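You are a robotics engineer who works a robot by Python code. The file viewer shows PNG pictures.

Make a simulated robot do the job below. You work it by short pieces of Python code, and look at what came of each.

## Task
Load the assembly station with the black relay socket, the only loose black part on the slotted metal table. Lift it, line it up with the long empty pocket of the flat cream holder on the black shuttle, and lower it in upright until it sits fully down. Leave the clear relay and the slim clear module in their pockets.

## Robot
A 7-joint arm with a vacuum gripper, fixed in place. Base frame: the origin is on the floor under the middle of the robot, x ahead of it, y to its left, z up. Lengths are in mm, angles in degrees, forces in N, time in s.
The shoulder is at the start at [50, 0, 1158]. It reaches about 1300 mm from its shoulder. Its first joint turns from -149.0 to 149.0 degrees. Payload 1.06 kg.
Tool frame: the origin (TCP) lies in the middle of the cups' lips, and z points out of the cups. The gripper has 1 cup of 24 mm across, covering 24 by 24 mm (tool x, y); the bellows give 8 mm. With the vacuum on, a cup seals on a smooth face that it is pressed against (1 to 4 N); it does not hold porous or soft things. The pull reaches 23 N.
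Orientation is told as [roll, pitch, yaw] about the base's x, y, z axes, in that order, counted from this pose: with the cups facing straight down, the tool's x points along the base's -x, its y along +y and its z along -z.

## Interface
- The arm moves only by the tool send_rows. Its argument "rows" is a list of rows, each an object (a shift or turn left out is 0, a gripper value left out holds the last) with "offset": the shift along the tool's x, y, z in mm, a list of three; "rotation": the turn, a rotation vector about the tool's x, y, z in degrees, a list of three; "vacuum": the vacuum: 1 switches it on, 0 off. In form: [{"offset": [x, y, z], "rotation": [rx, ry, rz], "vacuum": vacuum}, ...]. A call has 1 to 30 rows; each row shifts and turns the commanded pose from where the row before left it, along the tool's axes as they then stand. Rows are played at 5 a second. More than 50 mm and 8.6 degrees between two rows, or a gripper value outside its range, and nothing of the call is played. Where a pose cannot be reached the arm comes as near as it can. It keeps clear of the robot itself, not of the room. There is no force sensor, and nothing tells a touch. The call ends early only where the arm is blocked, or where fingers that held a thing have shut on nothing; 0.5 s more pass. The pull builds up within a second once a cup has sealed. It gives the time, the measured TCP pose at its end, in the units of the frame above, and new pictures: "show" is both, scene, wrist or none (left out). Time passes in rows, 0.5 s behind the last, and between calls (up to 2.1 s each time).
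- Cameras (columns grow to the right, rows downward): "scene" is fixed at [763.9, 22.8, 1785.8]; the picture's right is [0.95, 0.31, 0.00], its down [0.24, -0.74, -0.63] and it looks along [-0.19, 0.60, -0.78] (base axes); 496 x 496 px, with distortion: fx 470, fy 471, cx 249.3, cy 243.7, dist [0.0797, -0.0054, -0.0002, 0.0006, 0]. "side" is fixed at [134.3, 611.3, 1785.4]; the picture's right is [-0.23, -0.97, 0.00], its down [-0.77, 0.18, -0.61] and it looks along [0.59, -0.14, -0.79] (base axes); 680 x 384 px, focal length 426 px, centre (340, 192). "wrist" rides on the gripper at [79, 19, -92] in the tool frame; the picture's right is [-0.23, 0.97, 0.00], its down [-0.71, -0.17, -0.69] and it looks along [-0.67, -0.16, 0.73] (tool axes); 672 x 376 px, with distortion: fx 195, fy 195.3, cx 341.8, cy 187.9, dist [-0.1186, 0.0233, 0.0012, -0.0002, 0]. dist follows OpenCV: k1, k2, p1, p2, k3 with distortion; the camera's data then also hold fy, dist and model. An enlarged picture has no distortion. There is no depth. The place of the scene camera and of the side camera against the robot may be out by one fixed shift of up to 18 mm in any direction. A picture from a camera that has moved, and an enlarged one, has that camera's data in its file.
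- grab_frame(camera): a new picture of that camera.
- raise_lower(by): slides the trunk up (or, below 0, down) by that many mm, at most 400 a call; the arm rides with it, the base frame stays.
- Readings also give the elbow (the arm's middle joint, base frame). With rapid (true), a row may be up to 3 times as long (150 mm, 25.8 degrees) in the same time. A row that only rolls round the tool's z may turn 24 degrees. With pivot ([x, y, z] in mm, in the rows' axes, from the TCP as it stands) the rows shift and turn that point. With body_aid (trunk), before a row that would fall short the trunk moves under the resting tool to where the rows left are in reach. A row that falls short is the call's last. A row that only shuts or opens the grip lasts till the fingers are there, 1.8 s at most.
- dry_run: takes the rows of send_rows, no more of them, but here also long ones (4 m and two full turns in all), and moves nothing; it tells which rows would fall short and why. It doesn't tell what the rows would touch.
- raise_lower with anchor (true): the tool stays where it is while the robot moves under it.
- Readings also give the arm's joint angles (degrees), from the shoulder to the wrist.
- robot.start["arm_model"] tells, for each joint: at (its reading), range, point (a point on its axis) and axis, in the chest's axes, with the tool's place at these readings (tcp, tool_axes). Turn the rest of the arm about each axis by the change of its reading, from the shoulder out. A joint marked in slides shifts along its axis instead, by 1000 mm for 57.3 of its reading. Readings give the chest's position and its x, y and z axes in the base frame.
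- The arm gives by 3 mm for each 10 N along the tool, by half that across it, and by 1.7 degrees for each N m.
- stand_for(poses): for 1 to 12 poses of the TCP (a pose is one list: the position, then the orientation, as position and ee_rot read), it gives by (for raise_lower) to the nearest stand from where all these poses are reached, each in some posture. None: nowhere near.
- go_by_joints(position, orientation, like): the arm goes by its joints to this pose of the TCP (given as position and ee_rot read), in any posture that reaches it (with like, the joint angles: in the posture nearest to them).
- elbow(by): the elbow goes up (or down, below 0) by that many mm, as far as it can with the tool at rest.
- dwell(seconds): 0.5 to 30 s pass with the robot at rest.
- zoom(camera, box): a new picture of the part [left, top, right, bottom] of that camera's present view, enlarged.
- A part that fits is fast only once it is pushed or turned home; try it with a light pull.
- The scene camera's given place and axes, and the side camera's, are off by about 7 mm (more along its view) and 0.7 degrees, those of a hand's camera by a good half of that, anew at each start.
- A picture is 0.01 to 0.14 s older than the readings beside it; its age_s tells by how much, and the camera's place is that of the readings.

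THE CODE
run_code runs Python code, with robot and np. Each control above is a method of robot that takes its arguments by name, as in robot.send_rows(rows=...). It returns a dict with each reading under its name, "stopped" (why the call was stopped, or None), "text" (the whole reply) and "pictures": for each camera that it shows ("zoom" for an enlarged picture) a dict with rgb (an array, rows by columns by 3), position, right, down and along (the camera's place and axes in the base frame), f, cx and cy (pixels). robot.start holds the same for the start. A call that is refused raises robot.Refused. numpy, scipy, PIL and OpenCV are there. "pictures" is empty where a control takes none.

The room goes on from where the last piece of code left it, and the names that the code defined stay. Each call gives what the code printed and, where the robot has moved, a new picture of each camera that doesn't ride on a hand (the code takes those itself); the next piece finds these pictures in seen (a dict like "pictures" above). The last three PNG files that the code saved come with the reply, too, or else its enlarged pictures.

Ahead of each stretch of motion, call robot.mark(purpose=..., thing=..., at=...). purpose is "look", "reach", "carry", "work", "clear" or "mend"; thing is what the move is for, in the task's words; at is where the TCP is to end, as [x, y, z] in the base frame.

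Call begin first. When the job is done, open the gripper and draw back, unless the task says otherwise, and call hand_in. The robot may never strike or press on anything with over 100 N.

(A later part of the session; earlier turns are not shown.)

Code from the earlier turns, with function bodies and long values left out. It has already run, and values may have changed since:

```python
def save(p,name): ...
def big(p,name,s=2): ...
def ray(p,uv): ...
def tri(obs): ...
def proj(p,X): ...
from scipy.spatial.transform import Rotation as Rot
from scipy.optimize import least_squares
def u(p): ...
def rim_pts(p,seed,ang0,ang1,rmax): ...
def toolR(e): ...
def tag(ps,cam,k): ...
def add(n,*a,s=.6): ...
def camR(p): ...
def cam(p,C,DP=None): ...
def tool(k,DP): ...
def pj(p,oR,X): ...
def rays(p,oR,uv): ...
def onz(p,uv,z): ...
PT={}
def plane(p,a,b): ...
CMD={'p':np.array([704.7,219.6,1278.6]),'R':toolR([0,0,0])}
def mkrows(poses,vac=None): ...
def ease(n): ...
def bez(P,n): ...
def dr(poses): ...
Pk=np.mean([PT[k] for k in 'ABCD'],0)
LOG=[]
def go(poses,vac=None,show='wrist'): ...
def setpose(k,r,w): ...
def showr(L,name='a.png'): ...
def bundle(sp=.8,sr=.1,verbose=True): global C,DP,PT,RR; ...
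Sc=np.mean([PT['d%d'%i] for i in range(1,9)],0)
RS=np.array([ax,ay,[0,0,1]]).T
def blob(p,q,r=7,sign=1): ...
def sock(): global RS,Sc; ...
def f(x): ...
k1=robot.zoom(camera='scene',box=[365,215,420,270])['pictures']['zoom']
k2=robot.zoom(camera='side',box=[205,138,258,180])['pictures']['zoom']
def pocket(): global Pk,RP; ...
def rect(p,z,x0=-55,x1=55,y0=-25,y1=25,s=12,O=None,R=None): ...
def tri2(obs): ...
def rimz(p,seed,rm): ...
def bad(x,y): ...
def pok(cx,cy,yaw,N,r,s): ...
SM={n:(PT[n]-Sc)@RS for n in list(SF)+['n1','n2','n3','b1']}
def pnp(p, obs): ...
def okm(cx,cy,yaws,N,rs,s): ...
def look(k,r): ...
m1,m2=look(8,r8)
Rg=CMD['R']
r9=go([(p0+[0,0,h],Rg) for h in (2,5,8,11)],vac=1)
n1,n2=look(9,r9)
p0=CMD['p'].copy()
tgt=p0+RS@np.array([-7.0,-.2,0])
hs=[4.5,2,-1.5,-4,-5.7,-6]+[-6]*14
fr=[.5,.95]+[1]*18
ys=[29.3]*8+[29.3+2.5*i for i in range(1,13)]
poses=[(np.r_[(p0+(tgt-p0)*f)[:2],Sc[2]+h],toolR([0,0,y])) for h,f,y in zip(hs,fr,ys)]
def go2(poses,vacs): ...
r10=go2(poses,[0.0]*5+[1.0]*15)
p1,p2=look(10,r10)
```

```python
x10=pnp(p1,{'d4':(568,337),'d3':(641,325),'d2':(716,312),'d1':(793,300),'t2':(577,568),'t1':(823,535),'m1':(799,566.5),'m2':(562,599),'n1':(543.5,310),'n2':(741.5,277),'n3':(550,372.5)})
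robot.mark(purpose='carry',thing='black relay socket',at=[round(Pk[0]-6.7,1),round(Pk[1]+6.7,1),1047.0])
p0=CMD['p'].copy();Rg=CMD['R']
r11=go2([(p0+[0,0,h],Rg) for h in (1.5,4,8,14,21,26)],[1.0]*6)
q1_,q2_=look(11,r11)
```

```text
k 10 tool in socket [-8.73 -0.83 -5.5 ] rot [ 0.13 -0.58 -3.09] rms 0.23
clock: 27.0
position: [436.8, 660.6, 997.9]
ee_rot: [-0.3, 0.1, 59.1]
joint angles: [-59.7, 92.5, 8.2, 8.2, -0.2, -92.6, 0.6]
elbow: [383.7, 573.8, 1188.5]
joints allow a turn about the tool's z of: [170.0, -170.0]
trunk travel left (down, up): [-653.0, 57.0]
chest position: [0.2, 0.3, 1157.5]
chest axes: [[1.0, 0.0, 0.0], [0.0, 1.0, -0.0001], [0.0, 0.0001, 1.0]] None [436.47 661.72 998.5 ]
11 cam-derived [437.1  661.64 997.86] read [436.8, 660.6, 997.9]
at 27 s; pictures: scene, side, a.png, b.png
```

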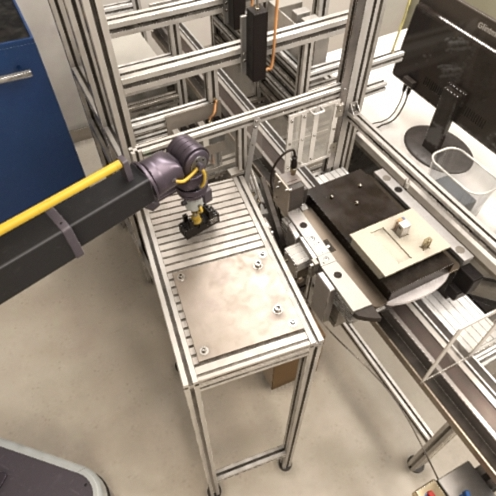

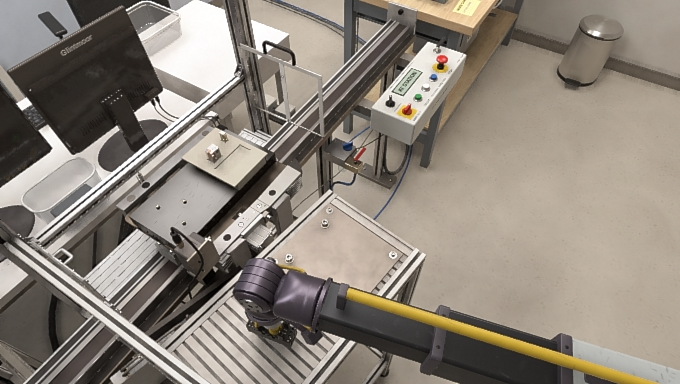

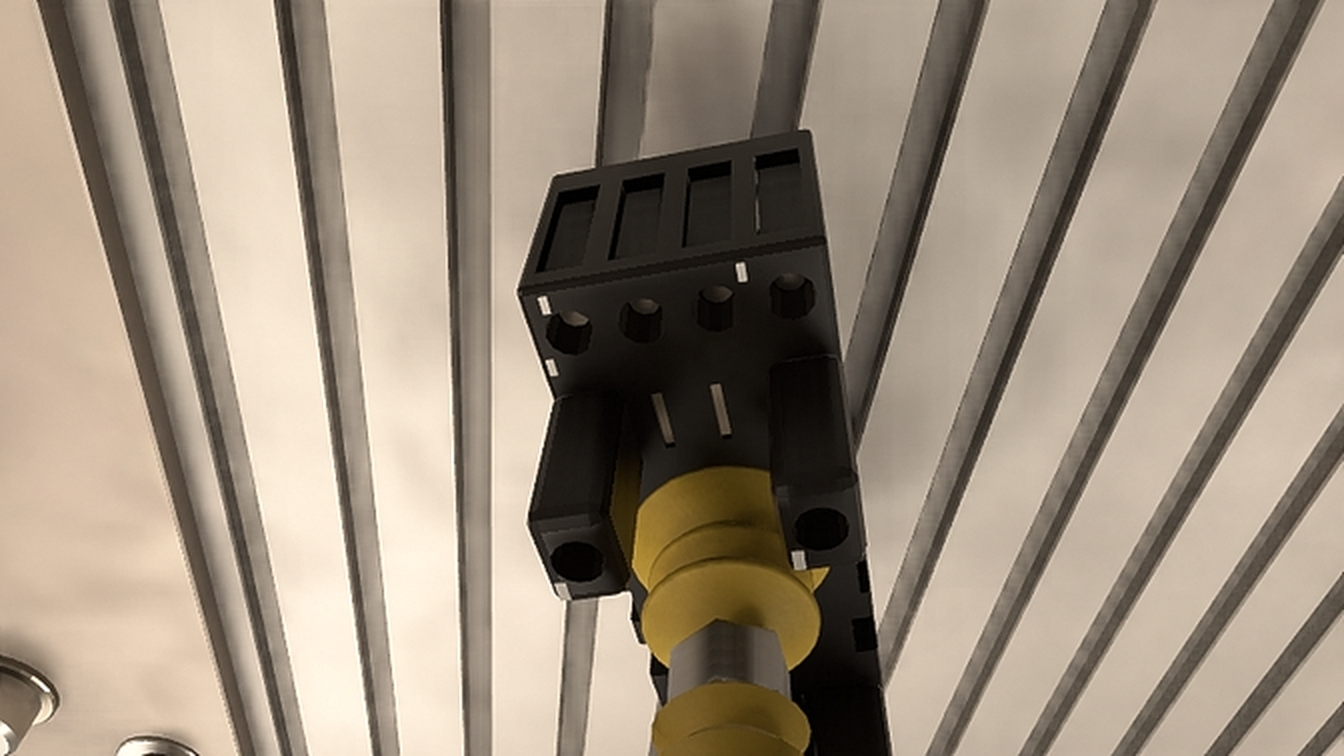

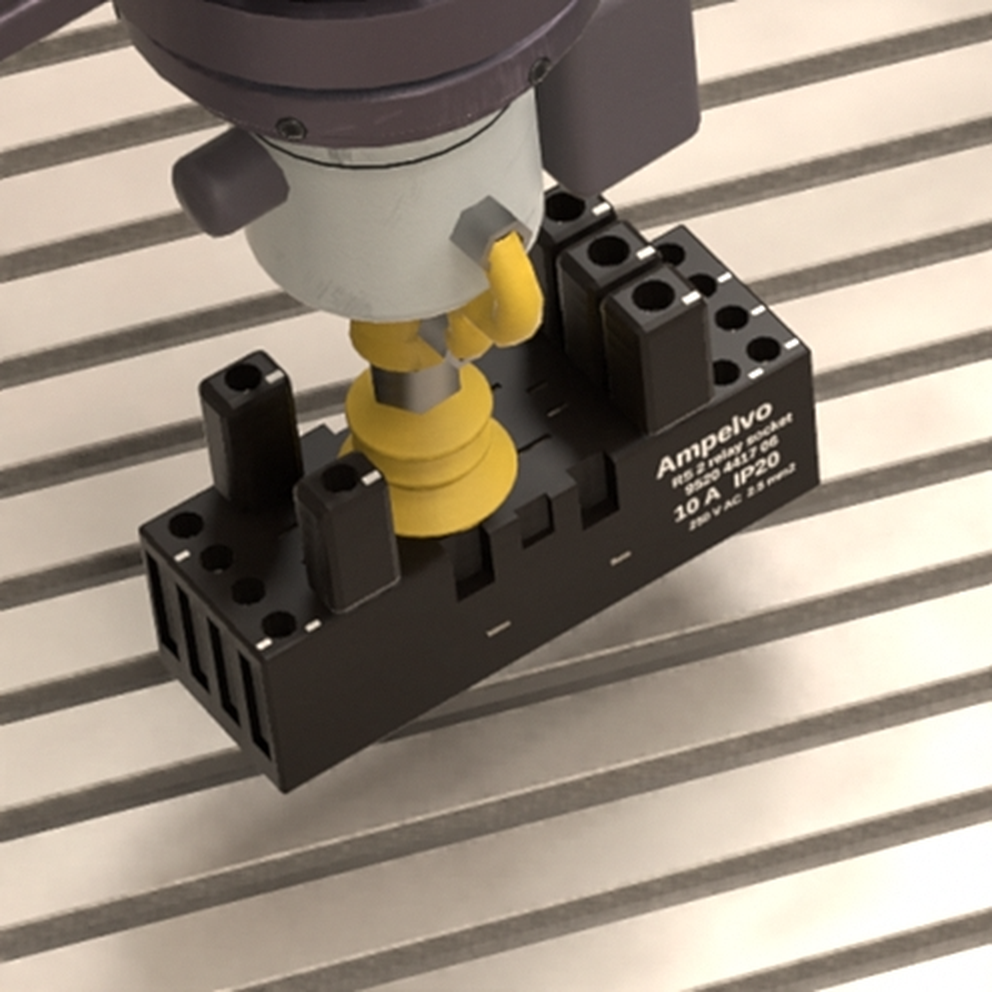

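```python
W11={'d4':(569,332),'d3':(642,320),'d2':(716,308),'d1':(793,296),'t2':(577,561),'t1':(822,528),'m1':(798.5,559.5),'m2':(562,591),'n1':(545,305.5),'n2':(741.5,272.5),'n3':(551.5,367.5),'b2':(553,176),'b1':(810,129)}
x11=pnp(q1_,W11)
S11={'m1':(275,377),'m2':(371,477),'m3':(601,209),'m4':(646,253),'m5':(692,298),'t1':(244,376),'t2':(339,477),'t3':(566,207),'t4':(609,250),'t5':(654,294),'n1':(264,644),'n2':(182,555),'n3':(313,625),'d1':(186,524),'d2':(216,557),'d3':(247,590),'d4':(279,624),'d7':(731,317),'d8':(763,349)}
def fits(k,views,stat=[],x0=None,sp=1.,sr=.12):
    # world pose of the socket, and the correction of the hand's pose
    def f(x):
        Q=Rot.from_euler('xyz',x[3:6],degrees=True).as_matrix();D={k:x[6:]};r=[x[6:9]/sp,x[9:]/sr]
        for p,ob in views: r.append(((pj(p,cam(p,C,D),x[:3]+np.array([SM[n] for n in ob])@Q.T)-np.array([u(q) for q in ob.values()]))/.5).ravel())
        for p,ob in stat: r.append(((pj(p,cam(p,C,D),np.array([PT[n] for n in ob]))-np.array([u(q) for q in ob.values()]))/.6).ravel())
        return np.concatenate(r)
    s=least_squares(f,np.r_[x0,np.zeros(6)],loss='soft_l1',f_scale=1.5);sd=np.sqrt(np.diag(np.linalg.pinv(s.jac.T@s.jac)))
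    print('socket',s.x[:6],'sd',sd[:6],'hand corr',s.x[6:],'rms',np.sqrt((s.fun**2).mean()).round(2),'max',np.abs(s.fun).max().round(1));return s.x
X11=fits(11,[(q1_,W11),(q2_,S11)],x0=[441,668,1003,0,0,56])
rel=(X11[:3]-CMD['p']);yaw_s=X11[5];yp=np.degrees(np.arctan2(RP[1,0],RP[0,0]));dy=yp-yaw_s
relp=Rot.from_euler('z',dy,degrees=True).apply(rel)
hov2=Pk+[0,0,28.3+10]-relp; yaw2=59.3+dy; print(rel,hov2,yaw2)
n=24;p0=CMD['p'].copy()
cp=bez([p0,p0+[0,0,110],(p0+hov2)/2+[0,-40,105],hov2+[-25,-20,75],hov2],n)
t=np.r_[0,ease(n-3),1,1]
path2=[(q,toolR([0,0,59.3+dy*a])) for q,a in zip(cp,t)]
print(cp,np.diff(t*dy).min());print(dr(path2))
```

```text
k 11 tool in socket [-8.68 -0.84 -4.28] rot [ 0.37 -0.23 -3.06] rms 0.31
socket [ 440.49  668.54 1002.52    0.04   -0.16   56.01] sd [0.25 0.49 0.6  0.14 0.12 0.11] hand corr [-0.77 -0.74  0.31 -0.   -0.01 -0.01] rms 0.78 max 2.5
[4.02 6.82 4.02] [ 856.73  710.21 1059.  ] -41.53074314808009
[[ 436.51  661.72 1001.01]
 [ 437.11  661.68 1008.21]
 [ 439.56  661.52 1019.45]
 [ 445.66  661.18 1033.55]
 [ 456.73  660.71 1048.71]
 [ 472.95  660.24 1063.27]
 [ 493.58  659.95 1076.26]
 [ 517.68  660.   1087.37]
 [ 544.39  660.5  1096.59]
 [ 572.98  661.54 1104.  ]
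 [ 602.82  663.15 1109.67]
 [ 633.32  665.37 1113.68]
 [ 663.94  668.21 1116.07]
 [ 694.15  671.64 1116.85]
 [ 723.42  675.64 1116.  ]
 [ 751.21  680.13 1113.48]
 [ 776.96  685.02 1109.26]
 [ 800.04  690.16 1103.27]
 [ 819.77  695.35 1095.55]
 [ 835.42  700.28 1086.37]
 [ 846.42  704.53 1076.53]
 [ 852.9   707.7  1067.57]
 [ 855.91  709.59 1061.28]
 [ 856.73  710.21 1059.  ]] -7.1967521024598895
every row is in reach
at 27 s; pictures: scene, side
```

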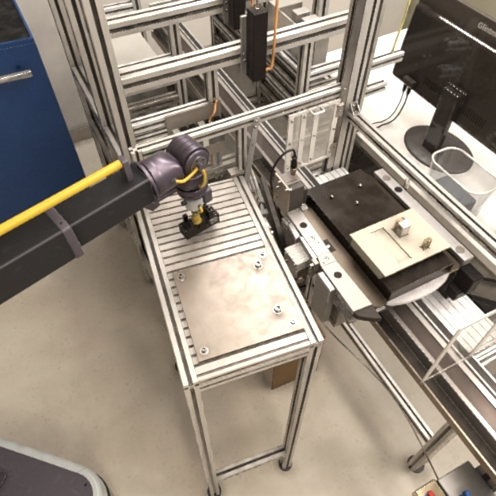

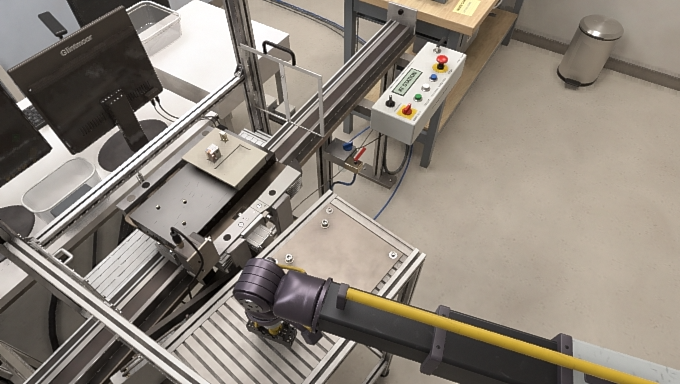

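```python
robot.mark(purpose='carry',thing='black relay socket',at=(hov2-[0,0,14]).round(1).tolist())
r12=go2(path2,[1.0]*len(path2))
def look2(k,r):
    a=robot.zoom(camera='wrist',box=[275,85,400,210])['pictures']['zoom']
    b=robot.zoom(camera='scene',box=[368,205,428,265])['pictures']['zoom']
    c=robot.zoom(camera='side',box=[200,128,255,175])['pictures']['zoom']
    setpose(k,r,a);tag([a],'wrist',k);tag([b],'scene',k);tag([c],'side',k);big(a,'a.png');big(b,'b.png');big(c,'c.png');return a,b,c
V12=look2(12,r12)
```

```text
clock: 32.1
position: [856.3, 708.7, 1059.9]
ee_rot: [0.1, -0.1, -41.5]
joint angles: [-41.3, 95.0, 17.1, 17.1, 0.0, -94.9, 82.8]
elbow: [780.5, 643.0, 1244.5]
joints allow a turn about the tool's z of: [90.0, -250.0]
trunk travel left (down, up): [-653.0, 57.0]
chest position: [0.3, 0.2, 1157.5]
chest axes: [[1.0, 0.0, 0.0], [0.0, 1.0, -0.0001], [0.0, 0.0001, 1.0]] None [ 856.73  710.21 1059.  ]
12 cam-derived [ 855.5   709.14 1058.71] read [856.3, 708.7, 1059.9]
at 32 s; pictures: scene, side, a.png, b.png, c.png
```

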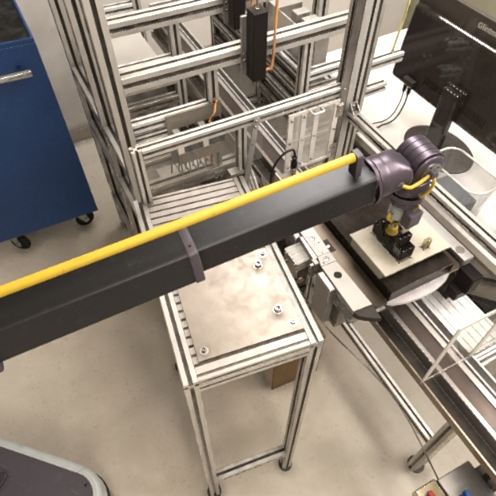

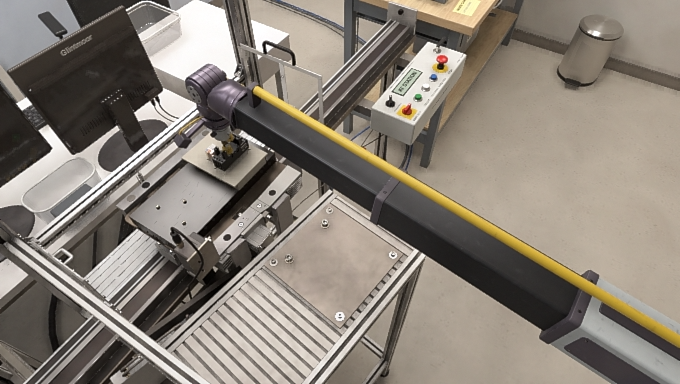

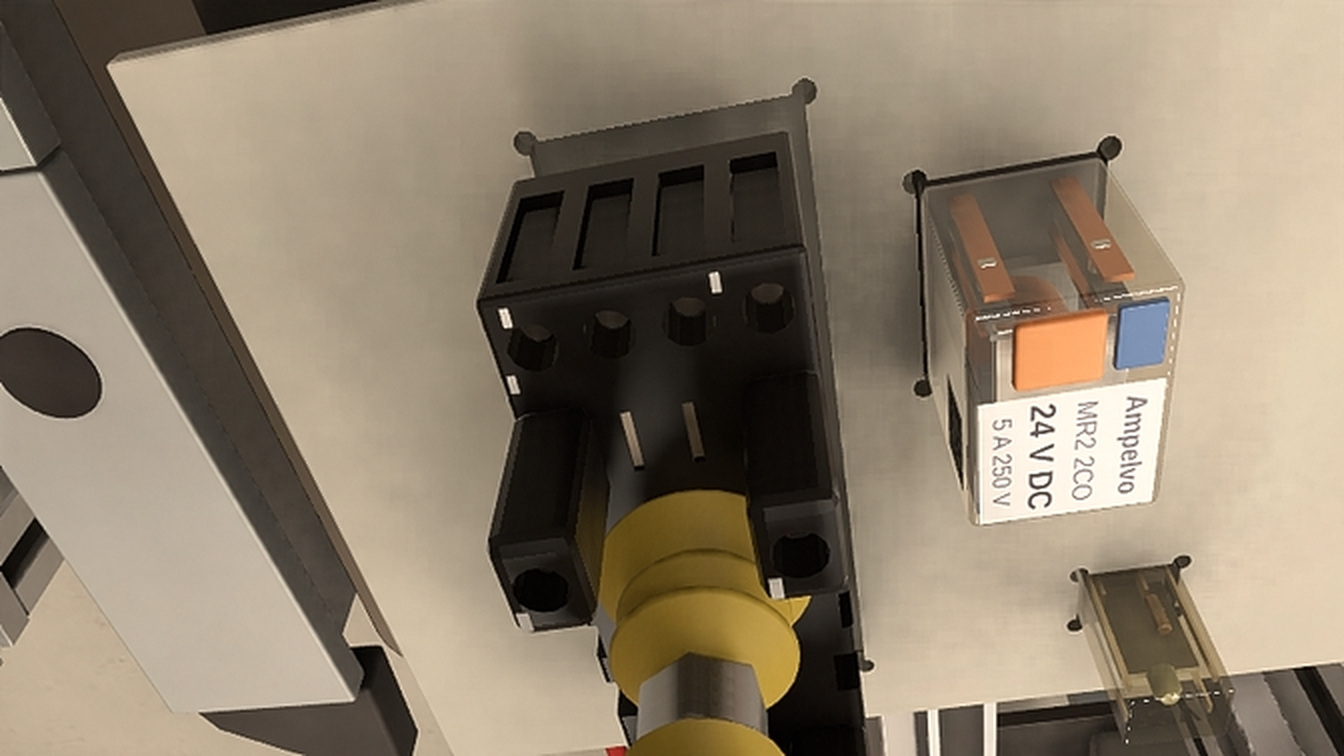

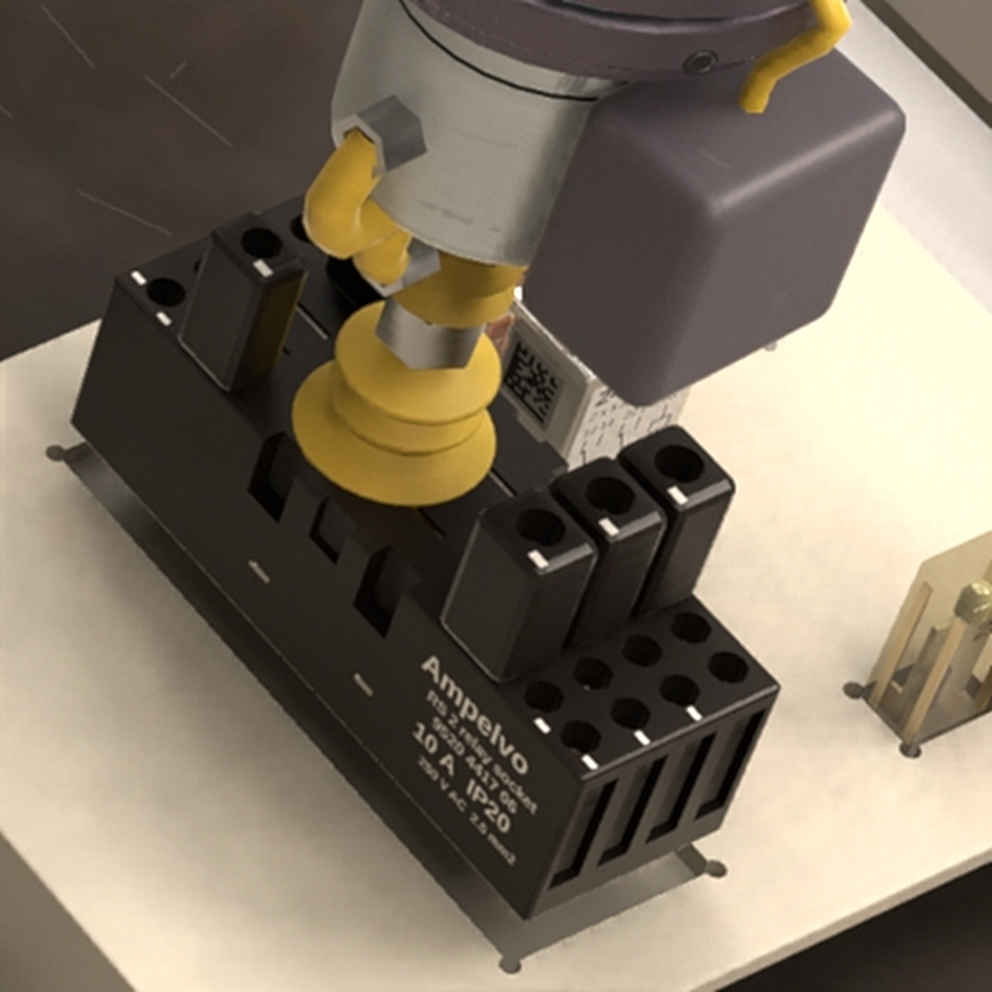

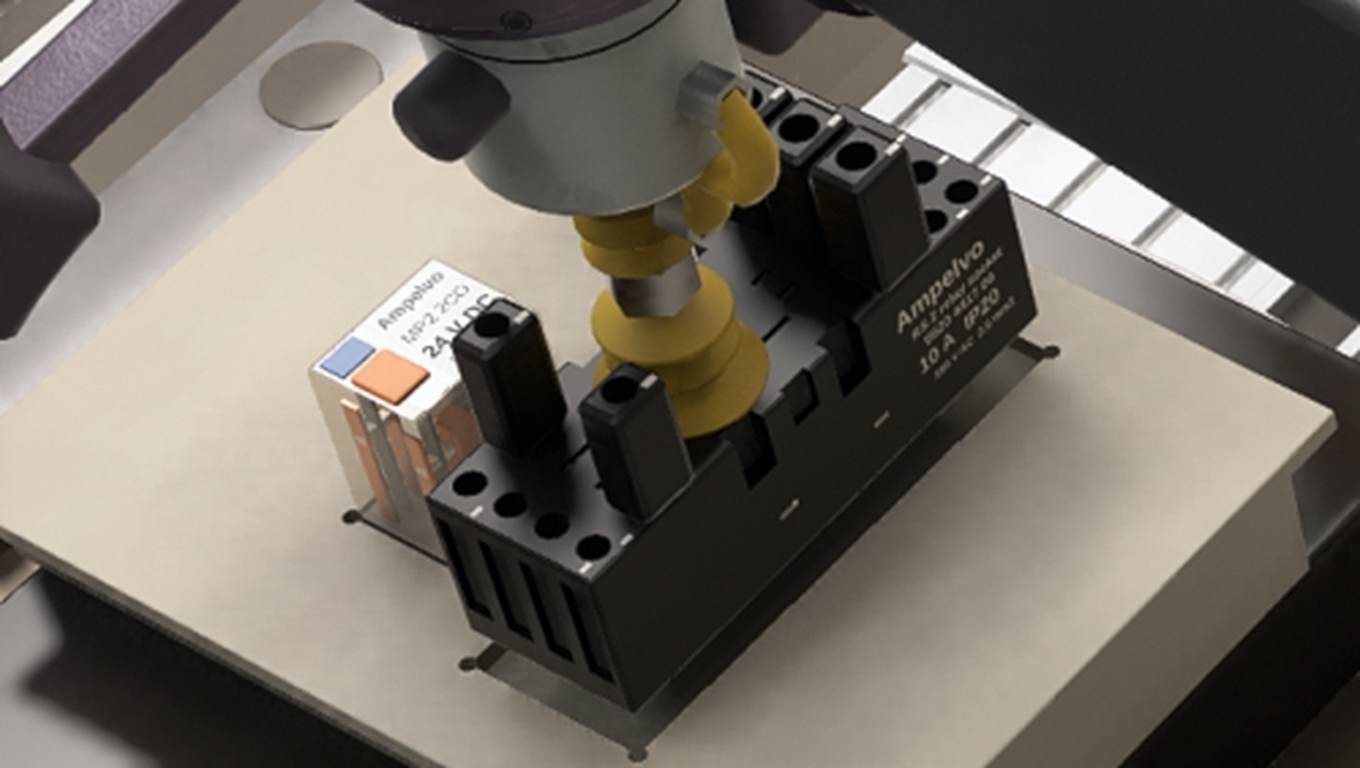

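```python
PM={'A':(-46.45,-16.2),'B':(-46.45,16.2),'C':(46.45,16.2),'D':(46.45,-16.2)}
def u3(q): return (np.array(q)+.5)*2/3-.5
ST0=[(k1,{n:u3(q) for n,q in {'A':(169,471),'B':(496,332),'C':(1249,1151),'D':(911,1309),'R1':(709,383),'R3':(1159,527),'R4':(935,627),'M1':(1472,859)}.items()}),
     (k2,{'A':(559,660),'B':(370,560),'C':(837,119.5),'D':(1022,211),'R1':(366,463),'R2':(238,396),'R4':(512,327),'M1':(573,86.5),'M2':(487,44),'M4':(627,38)})]
FREE=['R1','R2','R3','R4','M1','M2','M4']
F0=[]
for n in FREE:
    p,ob=[s for s in ST0 if n in s[1]][0];F0.append(((onz(p,u(ob[n]),Pk[2])[0]-Pk)@RP)[:2])
SM['b4']=np.array([45.45,-15.25,-28.3]);SM['b3']=np.array([45.45,15.25,-28.3])
def local(k,views,z0=38):
    def f(x,rep=False):
        Q=Rot.from_euler('xyz',x[3:6],degrees=True).as_matrix();D={k:x[6:12]};r=[x[6:9]/2,x[9:12]/.15,x[12:16]/5]
        M={n:np.r_[v,0] for n,v in PM.items()};M.update({n:np.r_[v,0] for n,v in zip(FREE,x[16:].reshape(-1,2))});M.update({n:x[:3]+Q@v for n,v in SM.items()})
        for p,ob in views+ST0:
            o={'scene':x[12:14],'side':x[14:16],'wrist':np.zeros(2)}[p['cam']]*p['f']/3000
            e=(pj(p,cam(p,C,D),Pk+np.array([M[n] for n in ob])@RP.T)+o-np.array([u(q) for q in ob.values()]))/np.array([[1. if n[0] in 'bc' else .5] for n in ob])
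            r.append(e.ravel())
            if rep: print(p['cam'],'rms',np.sqrt((e**2).mean()).round(2),[(n,v.round(1).tolist()) for n,v in zip(ob,e) if np.abs(v).max()>2])
        return np.concatenate(r)
    s=least_squares(f,np.r_[0,0,z0,np.zeros(13),np.ravel(F0)],loss='soft_l1',f_scale=1.5);sd=np.sqrt(np.diag(np.linalg.pinv(s.jac.T@s.jac)));f(s.x,True)
    Q=Rot.from_euler('xyz',s.x[3:6],degrees=True).as_matrix();b=s.x[:3]+Q@[0,0,-28.3]
    print('deck',s.x[:3],'bottom centre',b,'rpy',s.x[3:6],'sd',sd[:6],'hand',s.x[6:12]);return b,s.x[3:6]
O12=[(V12[0],{'A':(524,141.5),'B':(805,91),'C':(867,664.5),'R1':(914,182),'R2':(1109,147),'R4':(922,387),'M1':(1079,576),'M2':(1183,562),'M4':(1075,625),
 'n1':(506,318.5),'n2':(715.5,282.5),'n3':(513.5,385),'m1':(776.5,588),'m2':(524,622),'d4':(532,347),'d3':(610,334),'d2':(688,321),'d1':(769,308),'t2':(541,590),'t1':(801,555),'b2':(514,181),'b1':(789,131)}),
 (V12[1],{'A':(56,453),'C':(716,869),'D':(511,965),'M1':(854,690),'M4':(910,750),'n1':(138,277),'n3':(164,318),'m2':(263,268),'m5':(538.5,559),'m4':(609,526),'m3':(678,494),'t2':(261,243),'t5':(540,526),'t4':(610,495),'t3':(680,464),'d4':(166,293),'d5':(690,629),'d8':(580,738),'d7':(630,714),'d6':(679,691),'b2':(71,424),'b4':(528,919)}),
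 (V12[2],{'A':(637,753),'B':(467,664),'D':(1051,352),'R2':(350,517),'n1':(586,568),'n2':(476,511),'n3':(627,539),'m2':(649,382),'m1':(522,319),'m5':(888,150),'m4':(831,122),'t2':(619,389),'t1':(491,325),'t5':(855,156),'t4':(798,128),'d1':(470,484),'d2':(511,504),'d3':(552,525),'d4':(593,547),'d8':(962,191),'b2':(633,713),'b4':(1039,316)})]
O12[1][1]['d5']=(728,667)
b12,e12=local(12,O12)
```

```text
wrist rms 0.66 []
scene rms 0.96 [('d8', [0.1, -2.1]), ('b4', [-2.1, -0.5])]
side rms 1.27 [('m1', [0.0, -2.2]), ('m5', [4.6, -1.0]), ('m4', [3.2, -1.1])]
scene rms 0.73 []
side rms 0.98 [('C', [-3.0, -1.6]), ('D', [-2.0, -0.6])]
deck [ 0.15 -1.36 37.02] bottom centre [ 0.32 -1.27  8.72] rpy [ 0.18 -0.34  0.28] sd [0.06 0.06 0.08 0.11 0.08 0.07] hand [-0.19  0.44  0.57 -0.01  0.13  0.18]
at 32 s; pictures: none, as the robot has not moved
```

```python
p0=CMD['p'].copy();sh=RP@np.array([-b12[0],-b12[1],0]);yaw3=yaw2-e12[2]
robot.mark(purpose='carry',thing='black relay socket',at=(p0+sh-[0,0,13]).round(1).tolist())
r13=go2([(p0+sh*f-[0,0,h],toolR([0,0,yaw2+(yaw3-yaw2)*f])) for f,h in ((.4,1.8),(.85,4.6),(1,6.7))],[1.0]*3)
V13=look2(13,r13)
```

```text
clock: 33.2
position: [857.4, 712.0, 1051.7]
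ee_rot: [0.1, -0.1, -42.0]
joint angles: [-41.4, 94.7, 17.2, 17.2, -0.1, -94.6, 83.4]
elbow: [784.6, 646.1, 1239.3]
joints allow a turn about the tool's z of: [90.0, -250.0]
trunk travel left (down, up): [-653.0, 57.0]
chest position: [0.3, 0.3, 1157.5]
chest axes: [[1.0, 0.0, -0.0001], [0.0, 1.0, -0.0001], [0.0001, 0.0001, 1.0]] None [ 857.41  711.34 1052.3 ]
13 cam-derived [ 857.62  711.93 1053.61] read [857.4, 712.0, 1051.7]
at 33 s; pictures: scene, side, a.png, b.png, c.png
```

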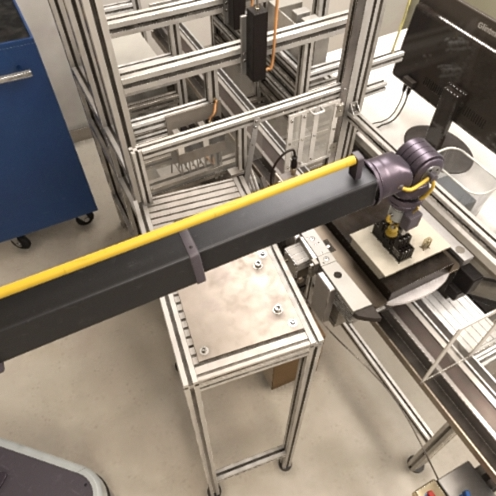

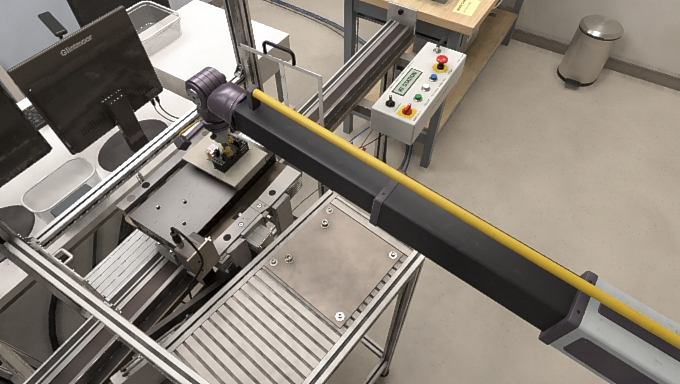

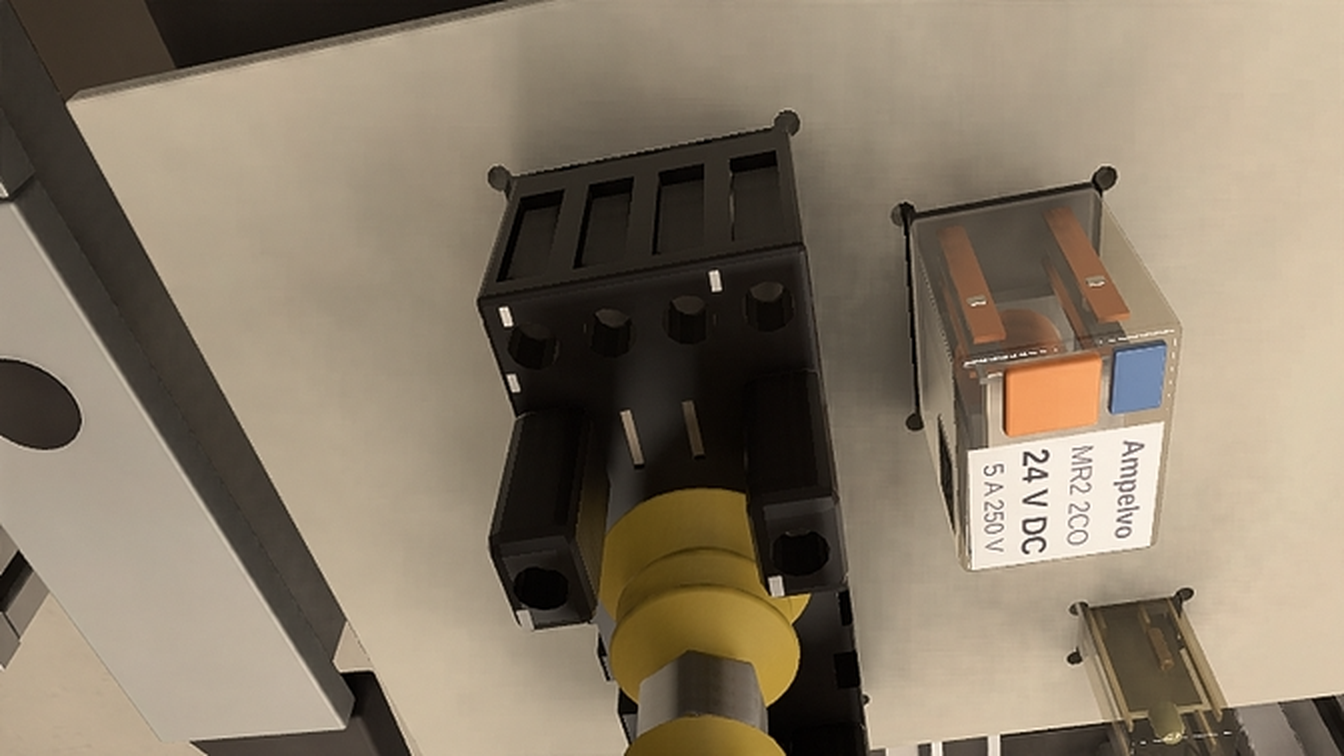

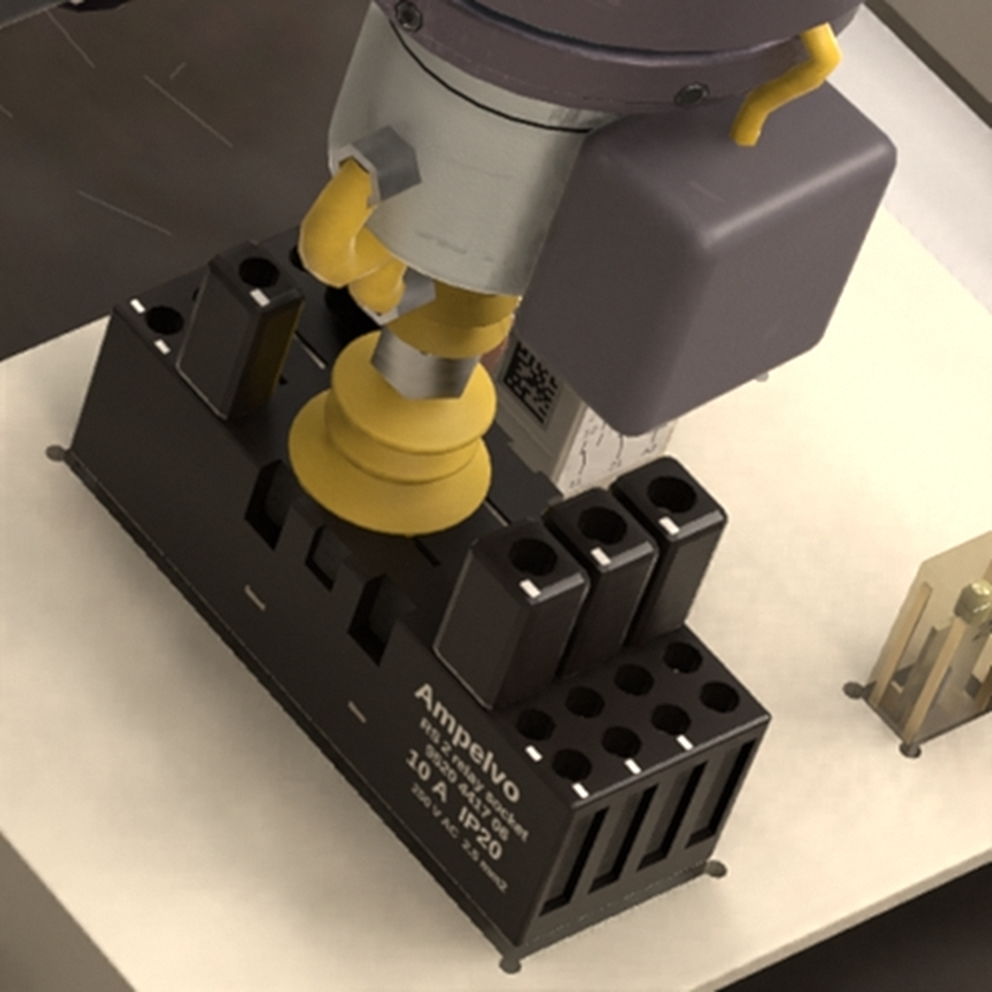

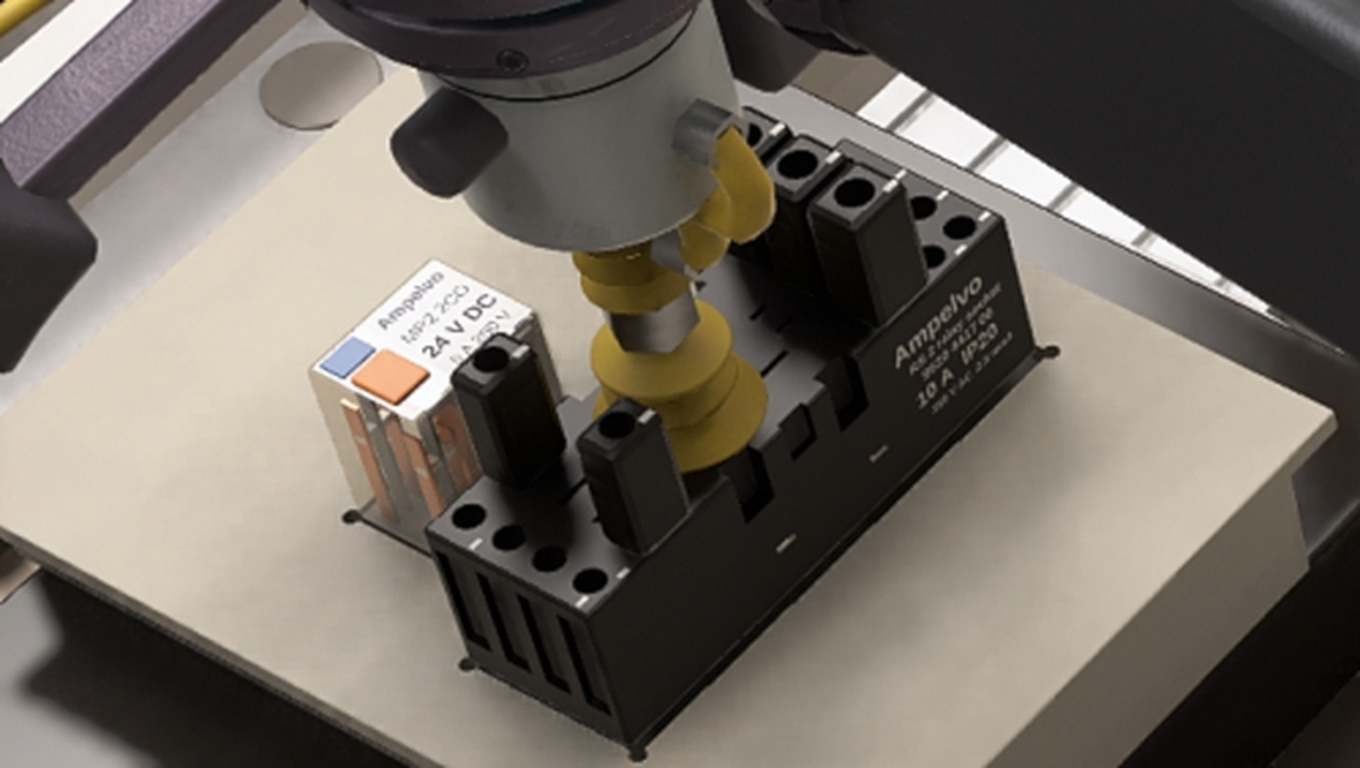

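```python
O13=[(V13[0],{'A':(499,178),'B':(787,123),'R1':(903,214),'R2':(1105,178),'R4':(913.5,422.5),'M1':(1079,608.5),'M2':(1185,594.5),'M4':(1075,657.5),
 'n1':(506,317),'n2':(715.5,281),'n3':(513.5,383),'m1':(776.5,586),'m2':(524,619.5),'d4':(532,345),'d3':(610,332.5),'d2':(688,319.5),'d1':(769,306),'t2':(541,588),'t1':(801,553),'b2':(514,180),'b1':(789,130)}),
 (V13[1],{'A':(56,453),'C':(716,869),'D':(511,965),'M1':(854,690),'M4':(910,750),'n1':(137,305),'n3':(162,346),'m2':(260,297),'m5':(530.5,588),'m4':(600,555.5),'m3':(669,525),'t2':(258,272),'t5':(532,555),'t4':(602,524),'t3':(672,494),'d4':(164,321),'d5':(719,696),'d8':(571,766),'d7':(621,743),'d6':(670,720),'b2':(69,451),'b4':(519,946)}),
 (V13[2],{'A':(637,753),'B':(467,664),'D':(1051,352),'R2':(350,517),'n1':(583,601),'n2':(475,544),'n3':(623,573),'m2':(646,416),'m1':(521,353),'m5':(889,186),'m4':(832,157),'t2':(617,425),'t1':(490,359),'t5':(854,192),'t4':(797,164),'d1':(468,516),'d2':(508,537),'d3':(549,559),'d4':(590,581),'d8':(959,227),'b4':(1035,350)})]
b13,e13=local(13,O13,31)
```

```text
wrist rms 0.62 []
scene rms 0.9 []
side rms 0.82 [('m1', [-0.6, -2.1])]
scene rms 0.64 []
side rms 0.79 [('C', [-2.2, -1.3])]
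deck [-0.55  0.58 29.53] bottom centre [-0.36  0.71  1.23] rpy [ 0.26 -0.39 -0.15] sd [0.05 0.06 0.07 0.11 0.08 0.07] hand [-1.4  -0.26 -1.58  0.13  0.01  0.23]
at 33 s; pictures: none, as the robot has not moved
```

```python
p0=CMD['p'].copy();sh=RP@np.array([.25,-.5,0]);Rg=CMD['R']
r14=go2([(p0+sh*f-[0,0,h],Rg) for f,h in ((1,.3),(1,1.3),(1,2.8))],[1.0]*3)
V14=look2(14,r14)
```

```text
clock: 34.1
position: [858.2, 711.5, 1050.1]
ee_rot: [0.1, -0.1, -42.0]
joint angles: [-41.4, 94.5, 17.1, 17.2, -0.1, -94.4, 83.3]
elbow: [781.4, 645.0, 1235.2]
joints allow a turn about the tool's z of: [90.0, -250.0]
trunk travel left (down, up): [-653.0, 57.0]
chest position: [0.3, 0.2, 1157.5]
chest axes: [[1.0, 0.0, -0.0001], [0.0, 1.0, -0.0001], [0.0001, 0.0001, 1.0]] None [ 857.23  710.81 1049.5 ]
14 cam-derived [ 858.22  710.93 1049.11] read [858.2, 711.5, 1050.1]
at 34 s; pictures: scene, side, a.png, b.png, c.png
```

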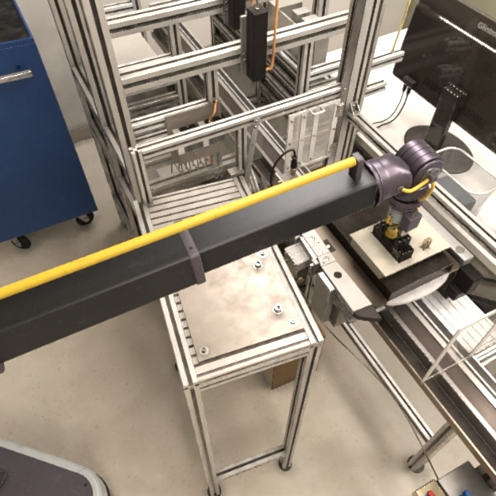

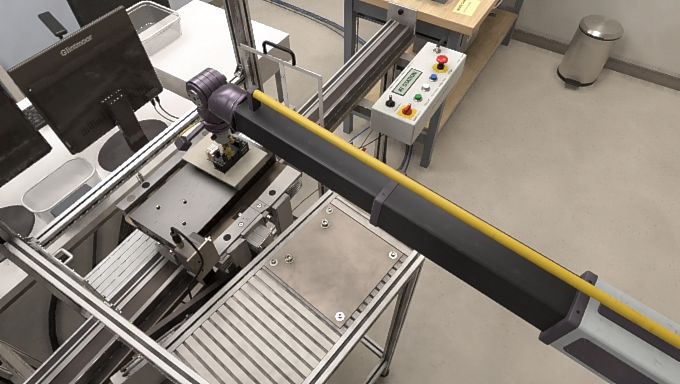

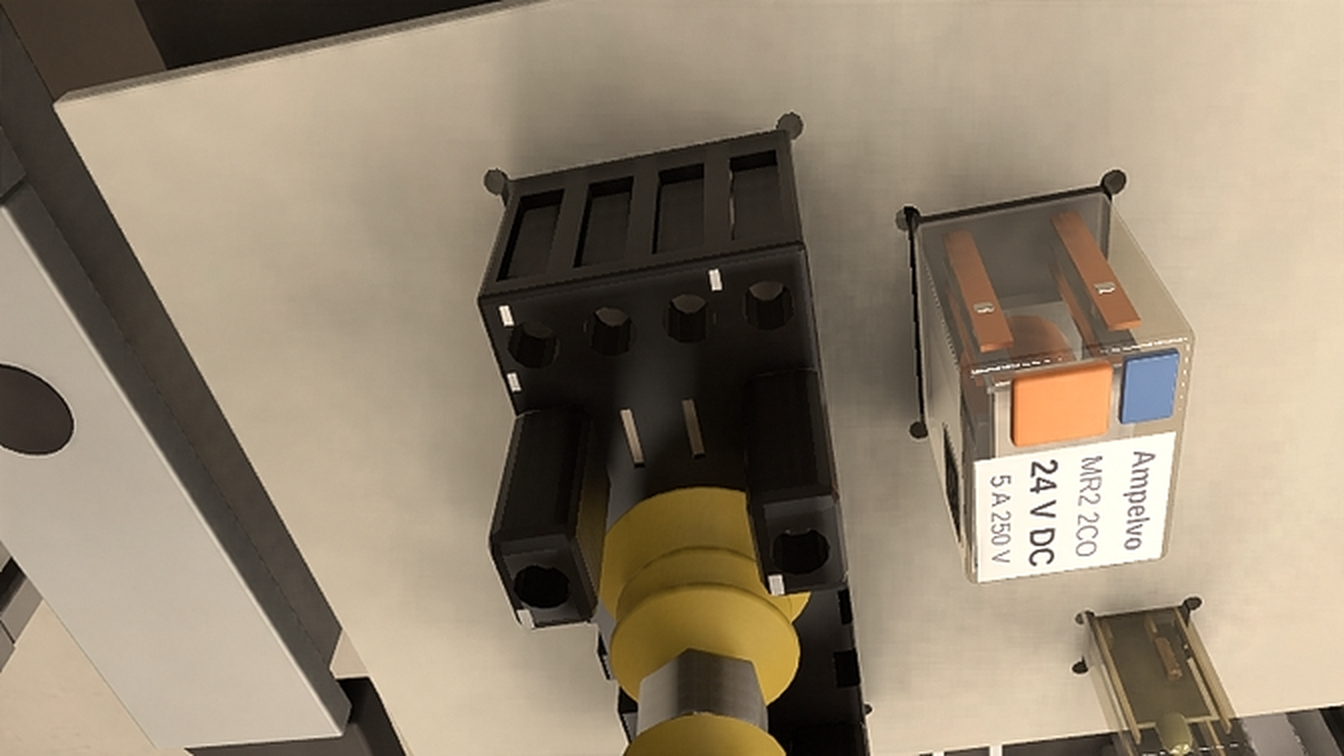

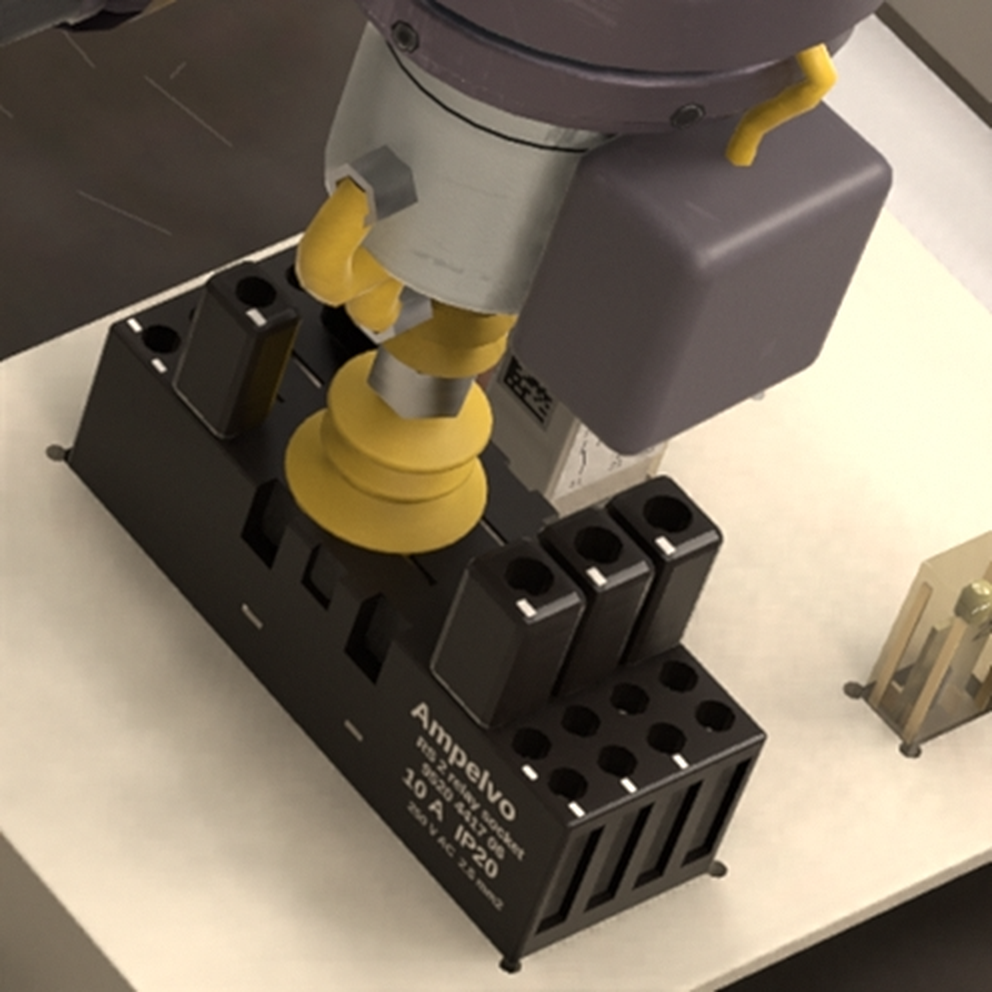

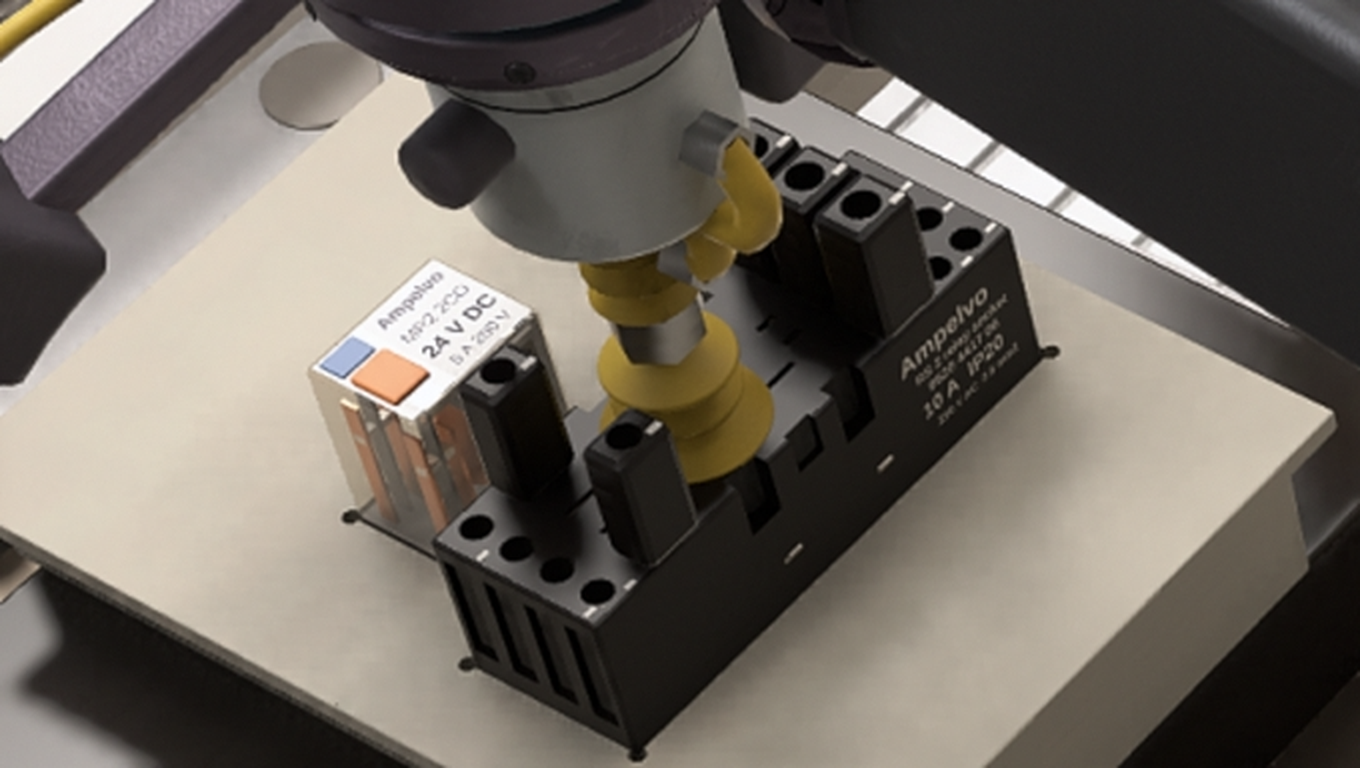

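```python
O14=[(V14[0],{'A':(496,182),'B':(790,126),'R1':(908,219),'R2':(1114,182),'R4':(918.5,430),'M1':(1084,618.5),'M2':(1192,603.5),'M4':(1079.5,667.5),
 'n1':(506,315.5),'n2':(715.5,280),'n3':(514,382),'m1':(776.5,585),'m2':(524,618),'d4':(532,344),'d3':(610,331),'d2':(688,318),'d1':(769,305),'t2':(541,586.5),'t1':(801,551.5)}),
 (V14[1],{'A':(56,453),'D':(511,965),'M1':(854,690),'M4':(910,750),'n1':(134.5,325),'n3':(159,366),'m2':(257,317),'m5':(526.5,608),'m4':(596,575.5),'m3':(665,545),'t2':(256,292),'t5':(528,575),'t4':(598,544),'t3':(667,514),'d4':(161,339),'d5':(715,716),'d8':(567,785),'d7':(617,762),'d6':(666,739)}),
 (V14[2],{'A':(637,753),'B':(467,664),'D':(1051,352),'R2':(350,517),'n1':(590,612),'n2':(482,555),'n3':(631,584),'m2':(653,428),'m1':(528,365),'m5':(896,198),'m4':(839,169),'t2':(624,436),'t1':(497,371),'t5':(861,204),'t4':(804,176),'d1':(476,527),'d2':(516,548),'d3':(556,570),'d4':(597,592),'d8':(966,238)})]
b14,e14=local(14,O14,27)
if b14[2]<-.8:
    p0=CMD['p'].copy();dz=4+b14[2]+2
    robot.mark(purpose='carry',thing='black relay socket',at=(p0-[0,0,dz]).round(1).tolist())
    r15=go2([(p0-[0,0,dz*f],Rg) for f in (.35,.75,1)],[1.0]*3)
    V15=look2(15,r15)
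```

```text
wrist rms 0.56 []
scene rms 0.72 []
side rms 0.87 [('m1', [0.3, -2.4]), ('t1', [2.2, 0.7])]
scene rms 0.64 []
side rms 0.89 [('C', [-2.7, -1.4])]
deck [ 0.08  0.44 26.56] bottom centre [ 0.27  0.53 -1.74] rpy [ 0.17 -0.38 -0.19] sd [0.06 0.06 0.07 0.11 0.08 0.07] hand [-1.7   0.05  0.17  0.04  0.04  0.15]
clock: 34.8
position: [856.5, 710.3, 1047.8]
ee_rot: [0.1, -0.1, -42.0]
joint angles: [-41.4, 94.4, 17.1, 17.1, 0.0, -94.4, 83.3]
elbow: [780.1, 643.7, 1234.7]
joints allow a turn about the tool's z of: [90.0, -250.0]
trunk travel left (down, up): [-653.0, 57.0]
chest position: [-0.1, -0.1, 1157.6]
chest axes: [[1.0, 0.0, 0.0003], [0.0, 1.0, 0.0002], [-0.0003, -0.0002, 1.0]] None [ 857.23  710.81 1045.23]
15 cam-derived [ 857.82  709.83 1047.11] read [856.5, 710.3, 1047.8]
at 35 s; pictures: scene, side, a.png, b.png, c.png
```

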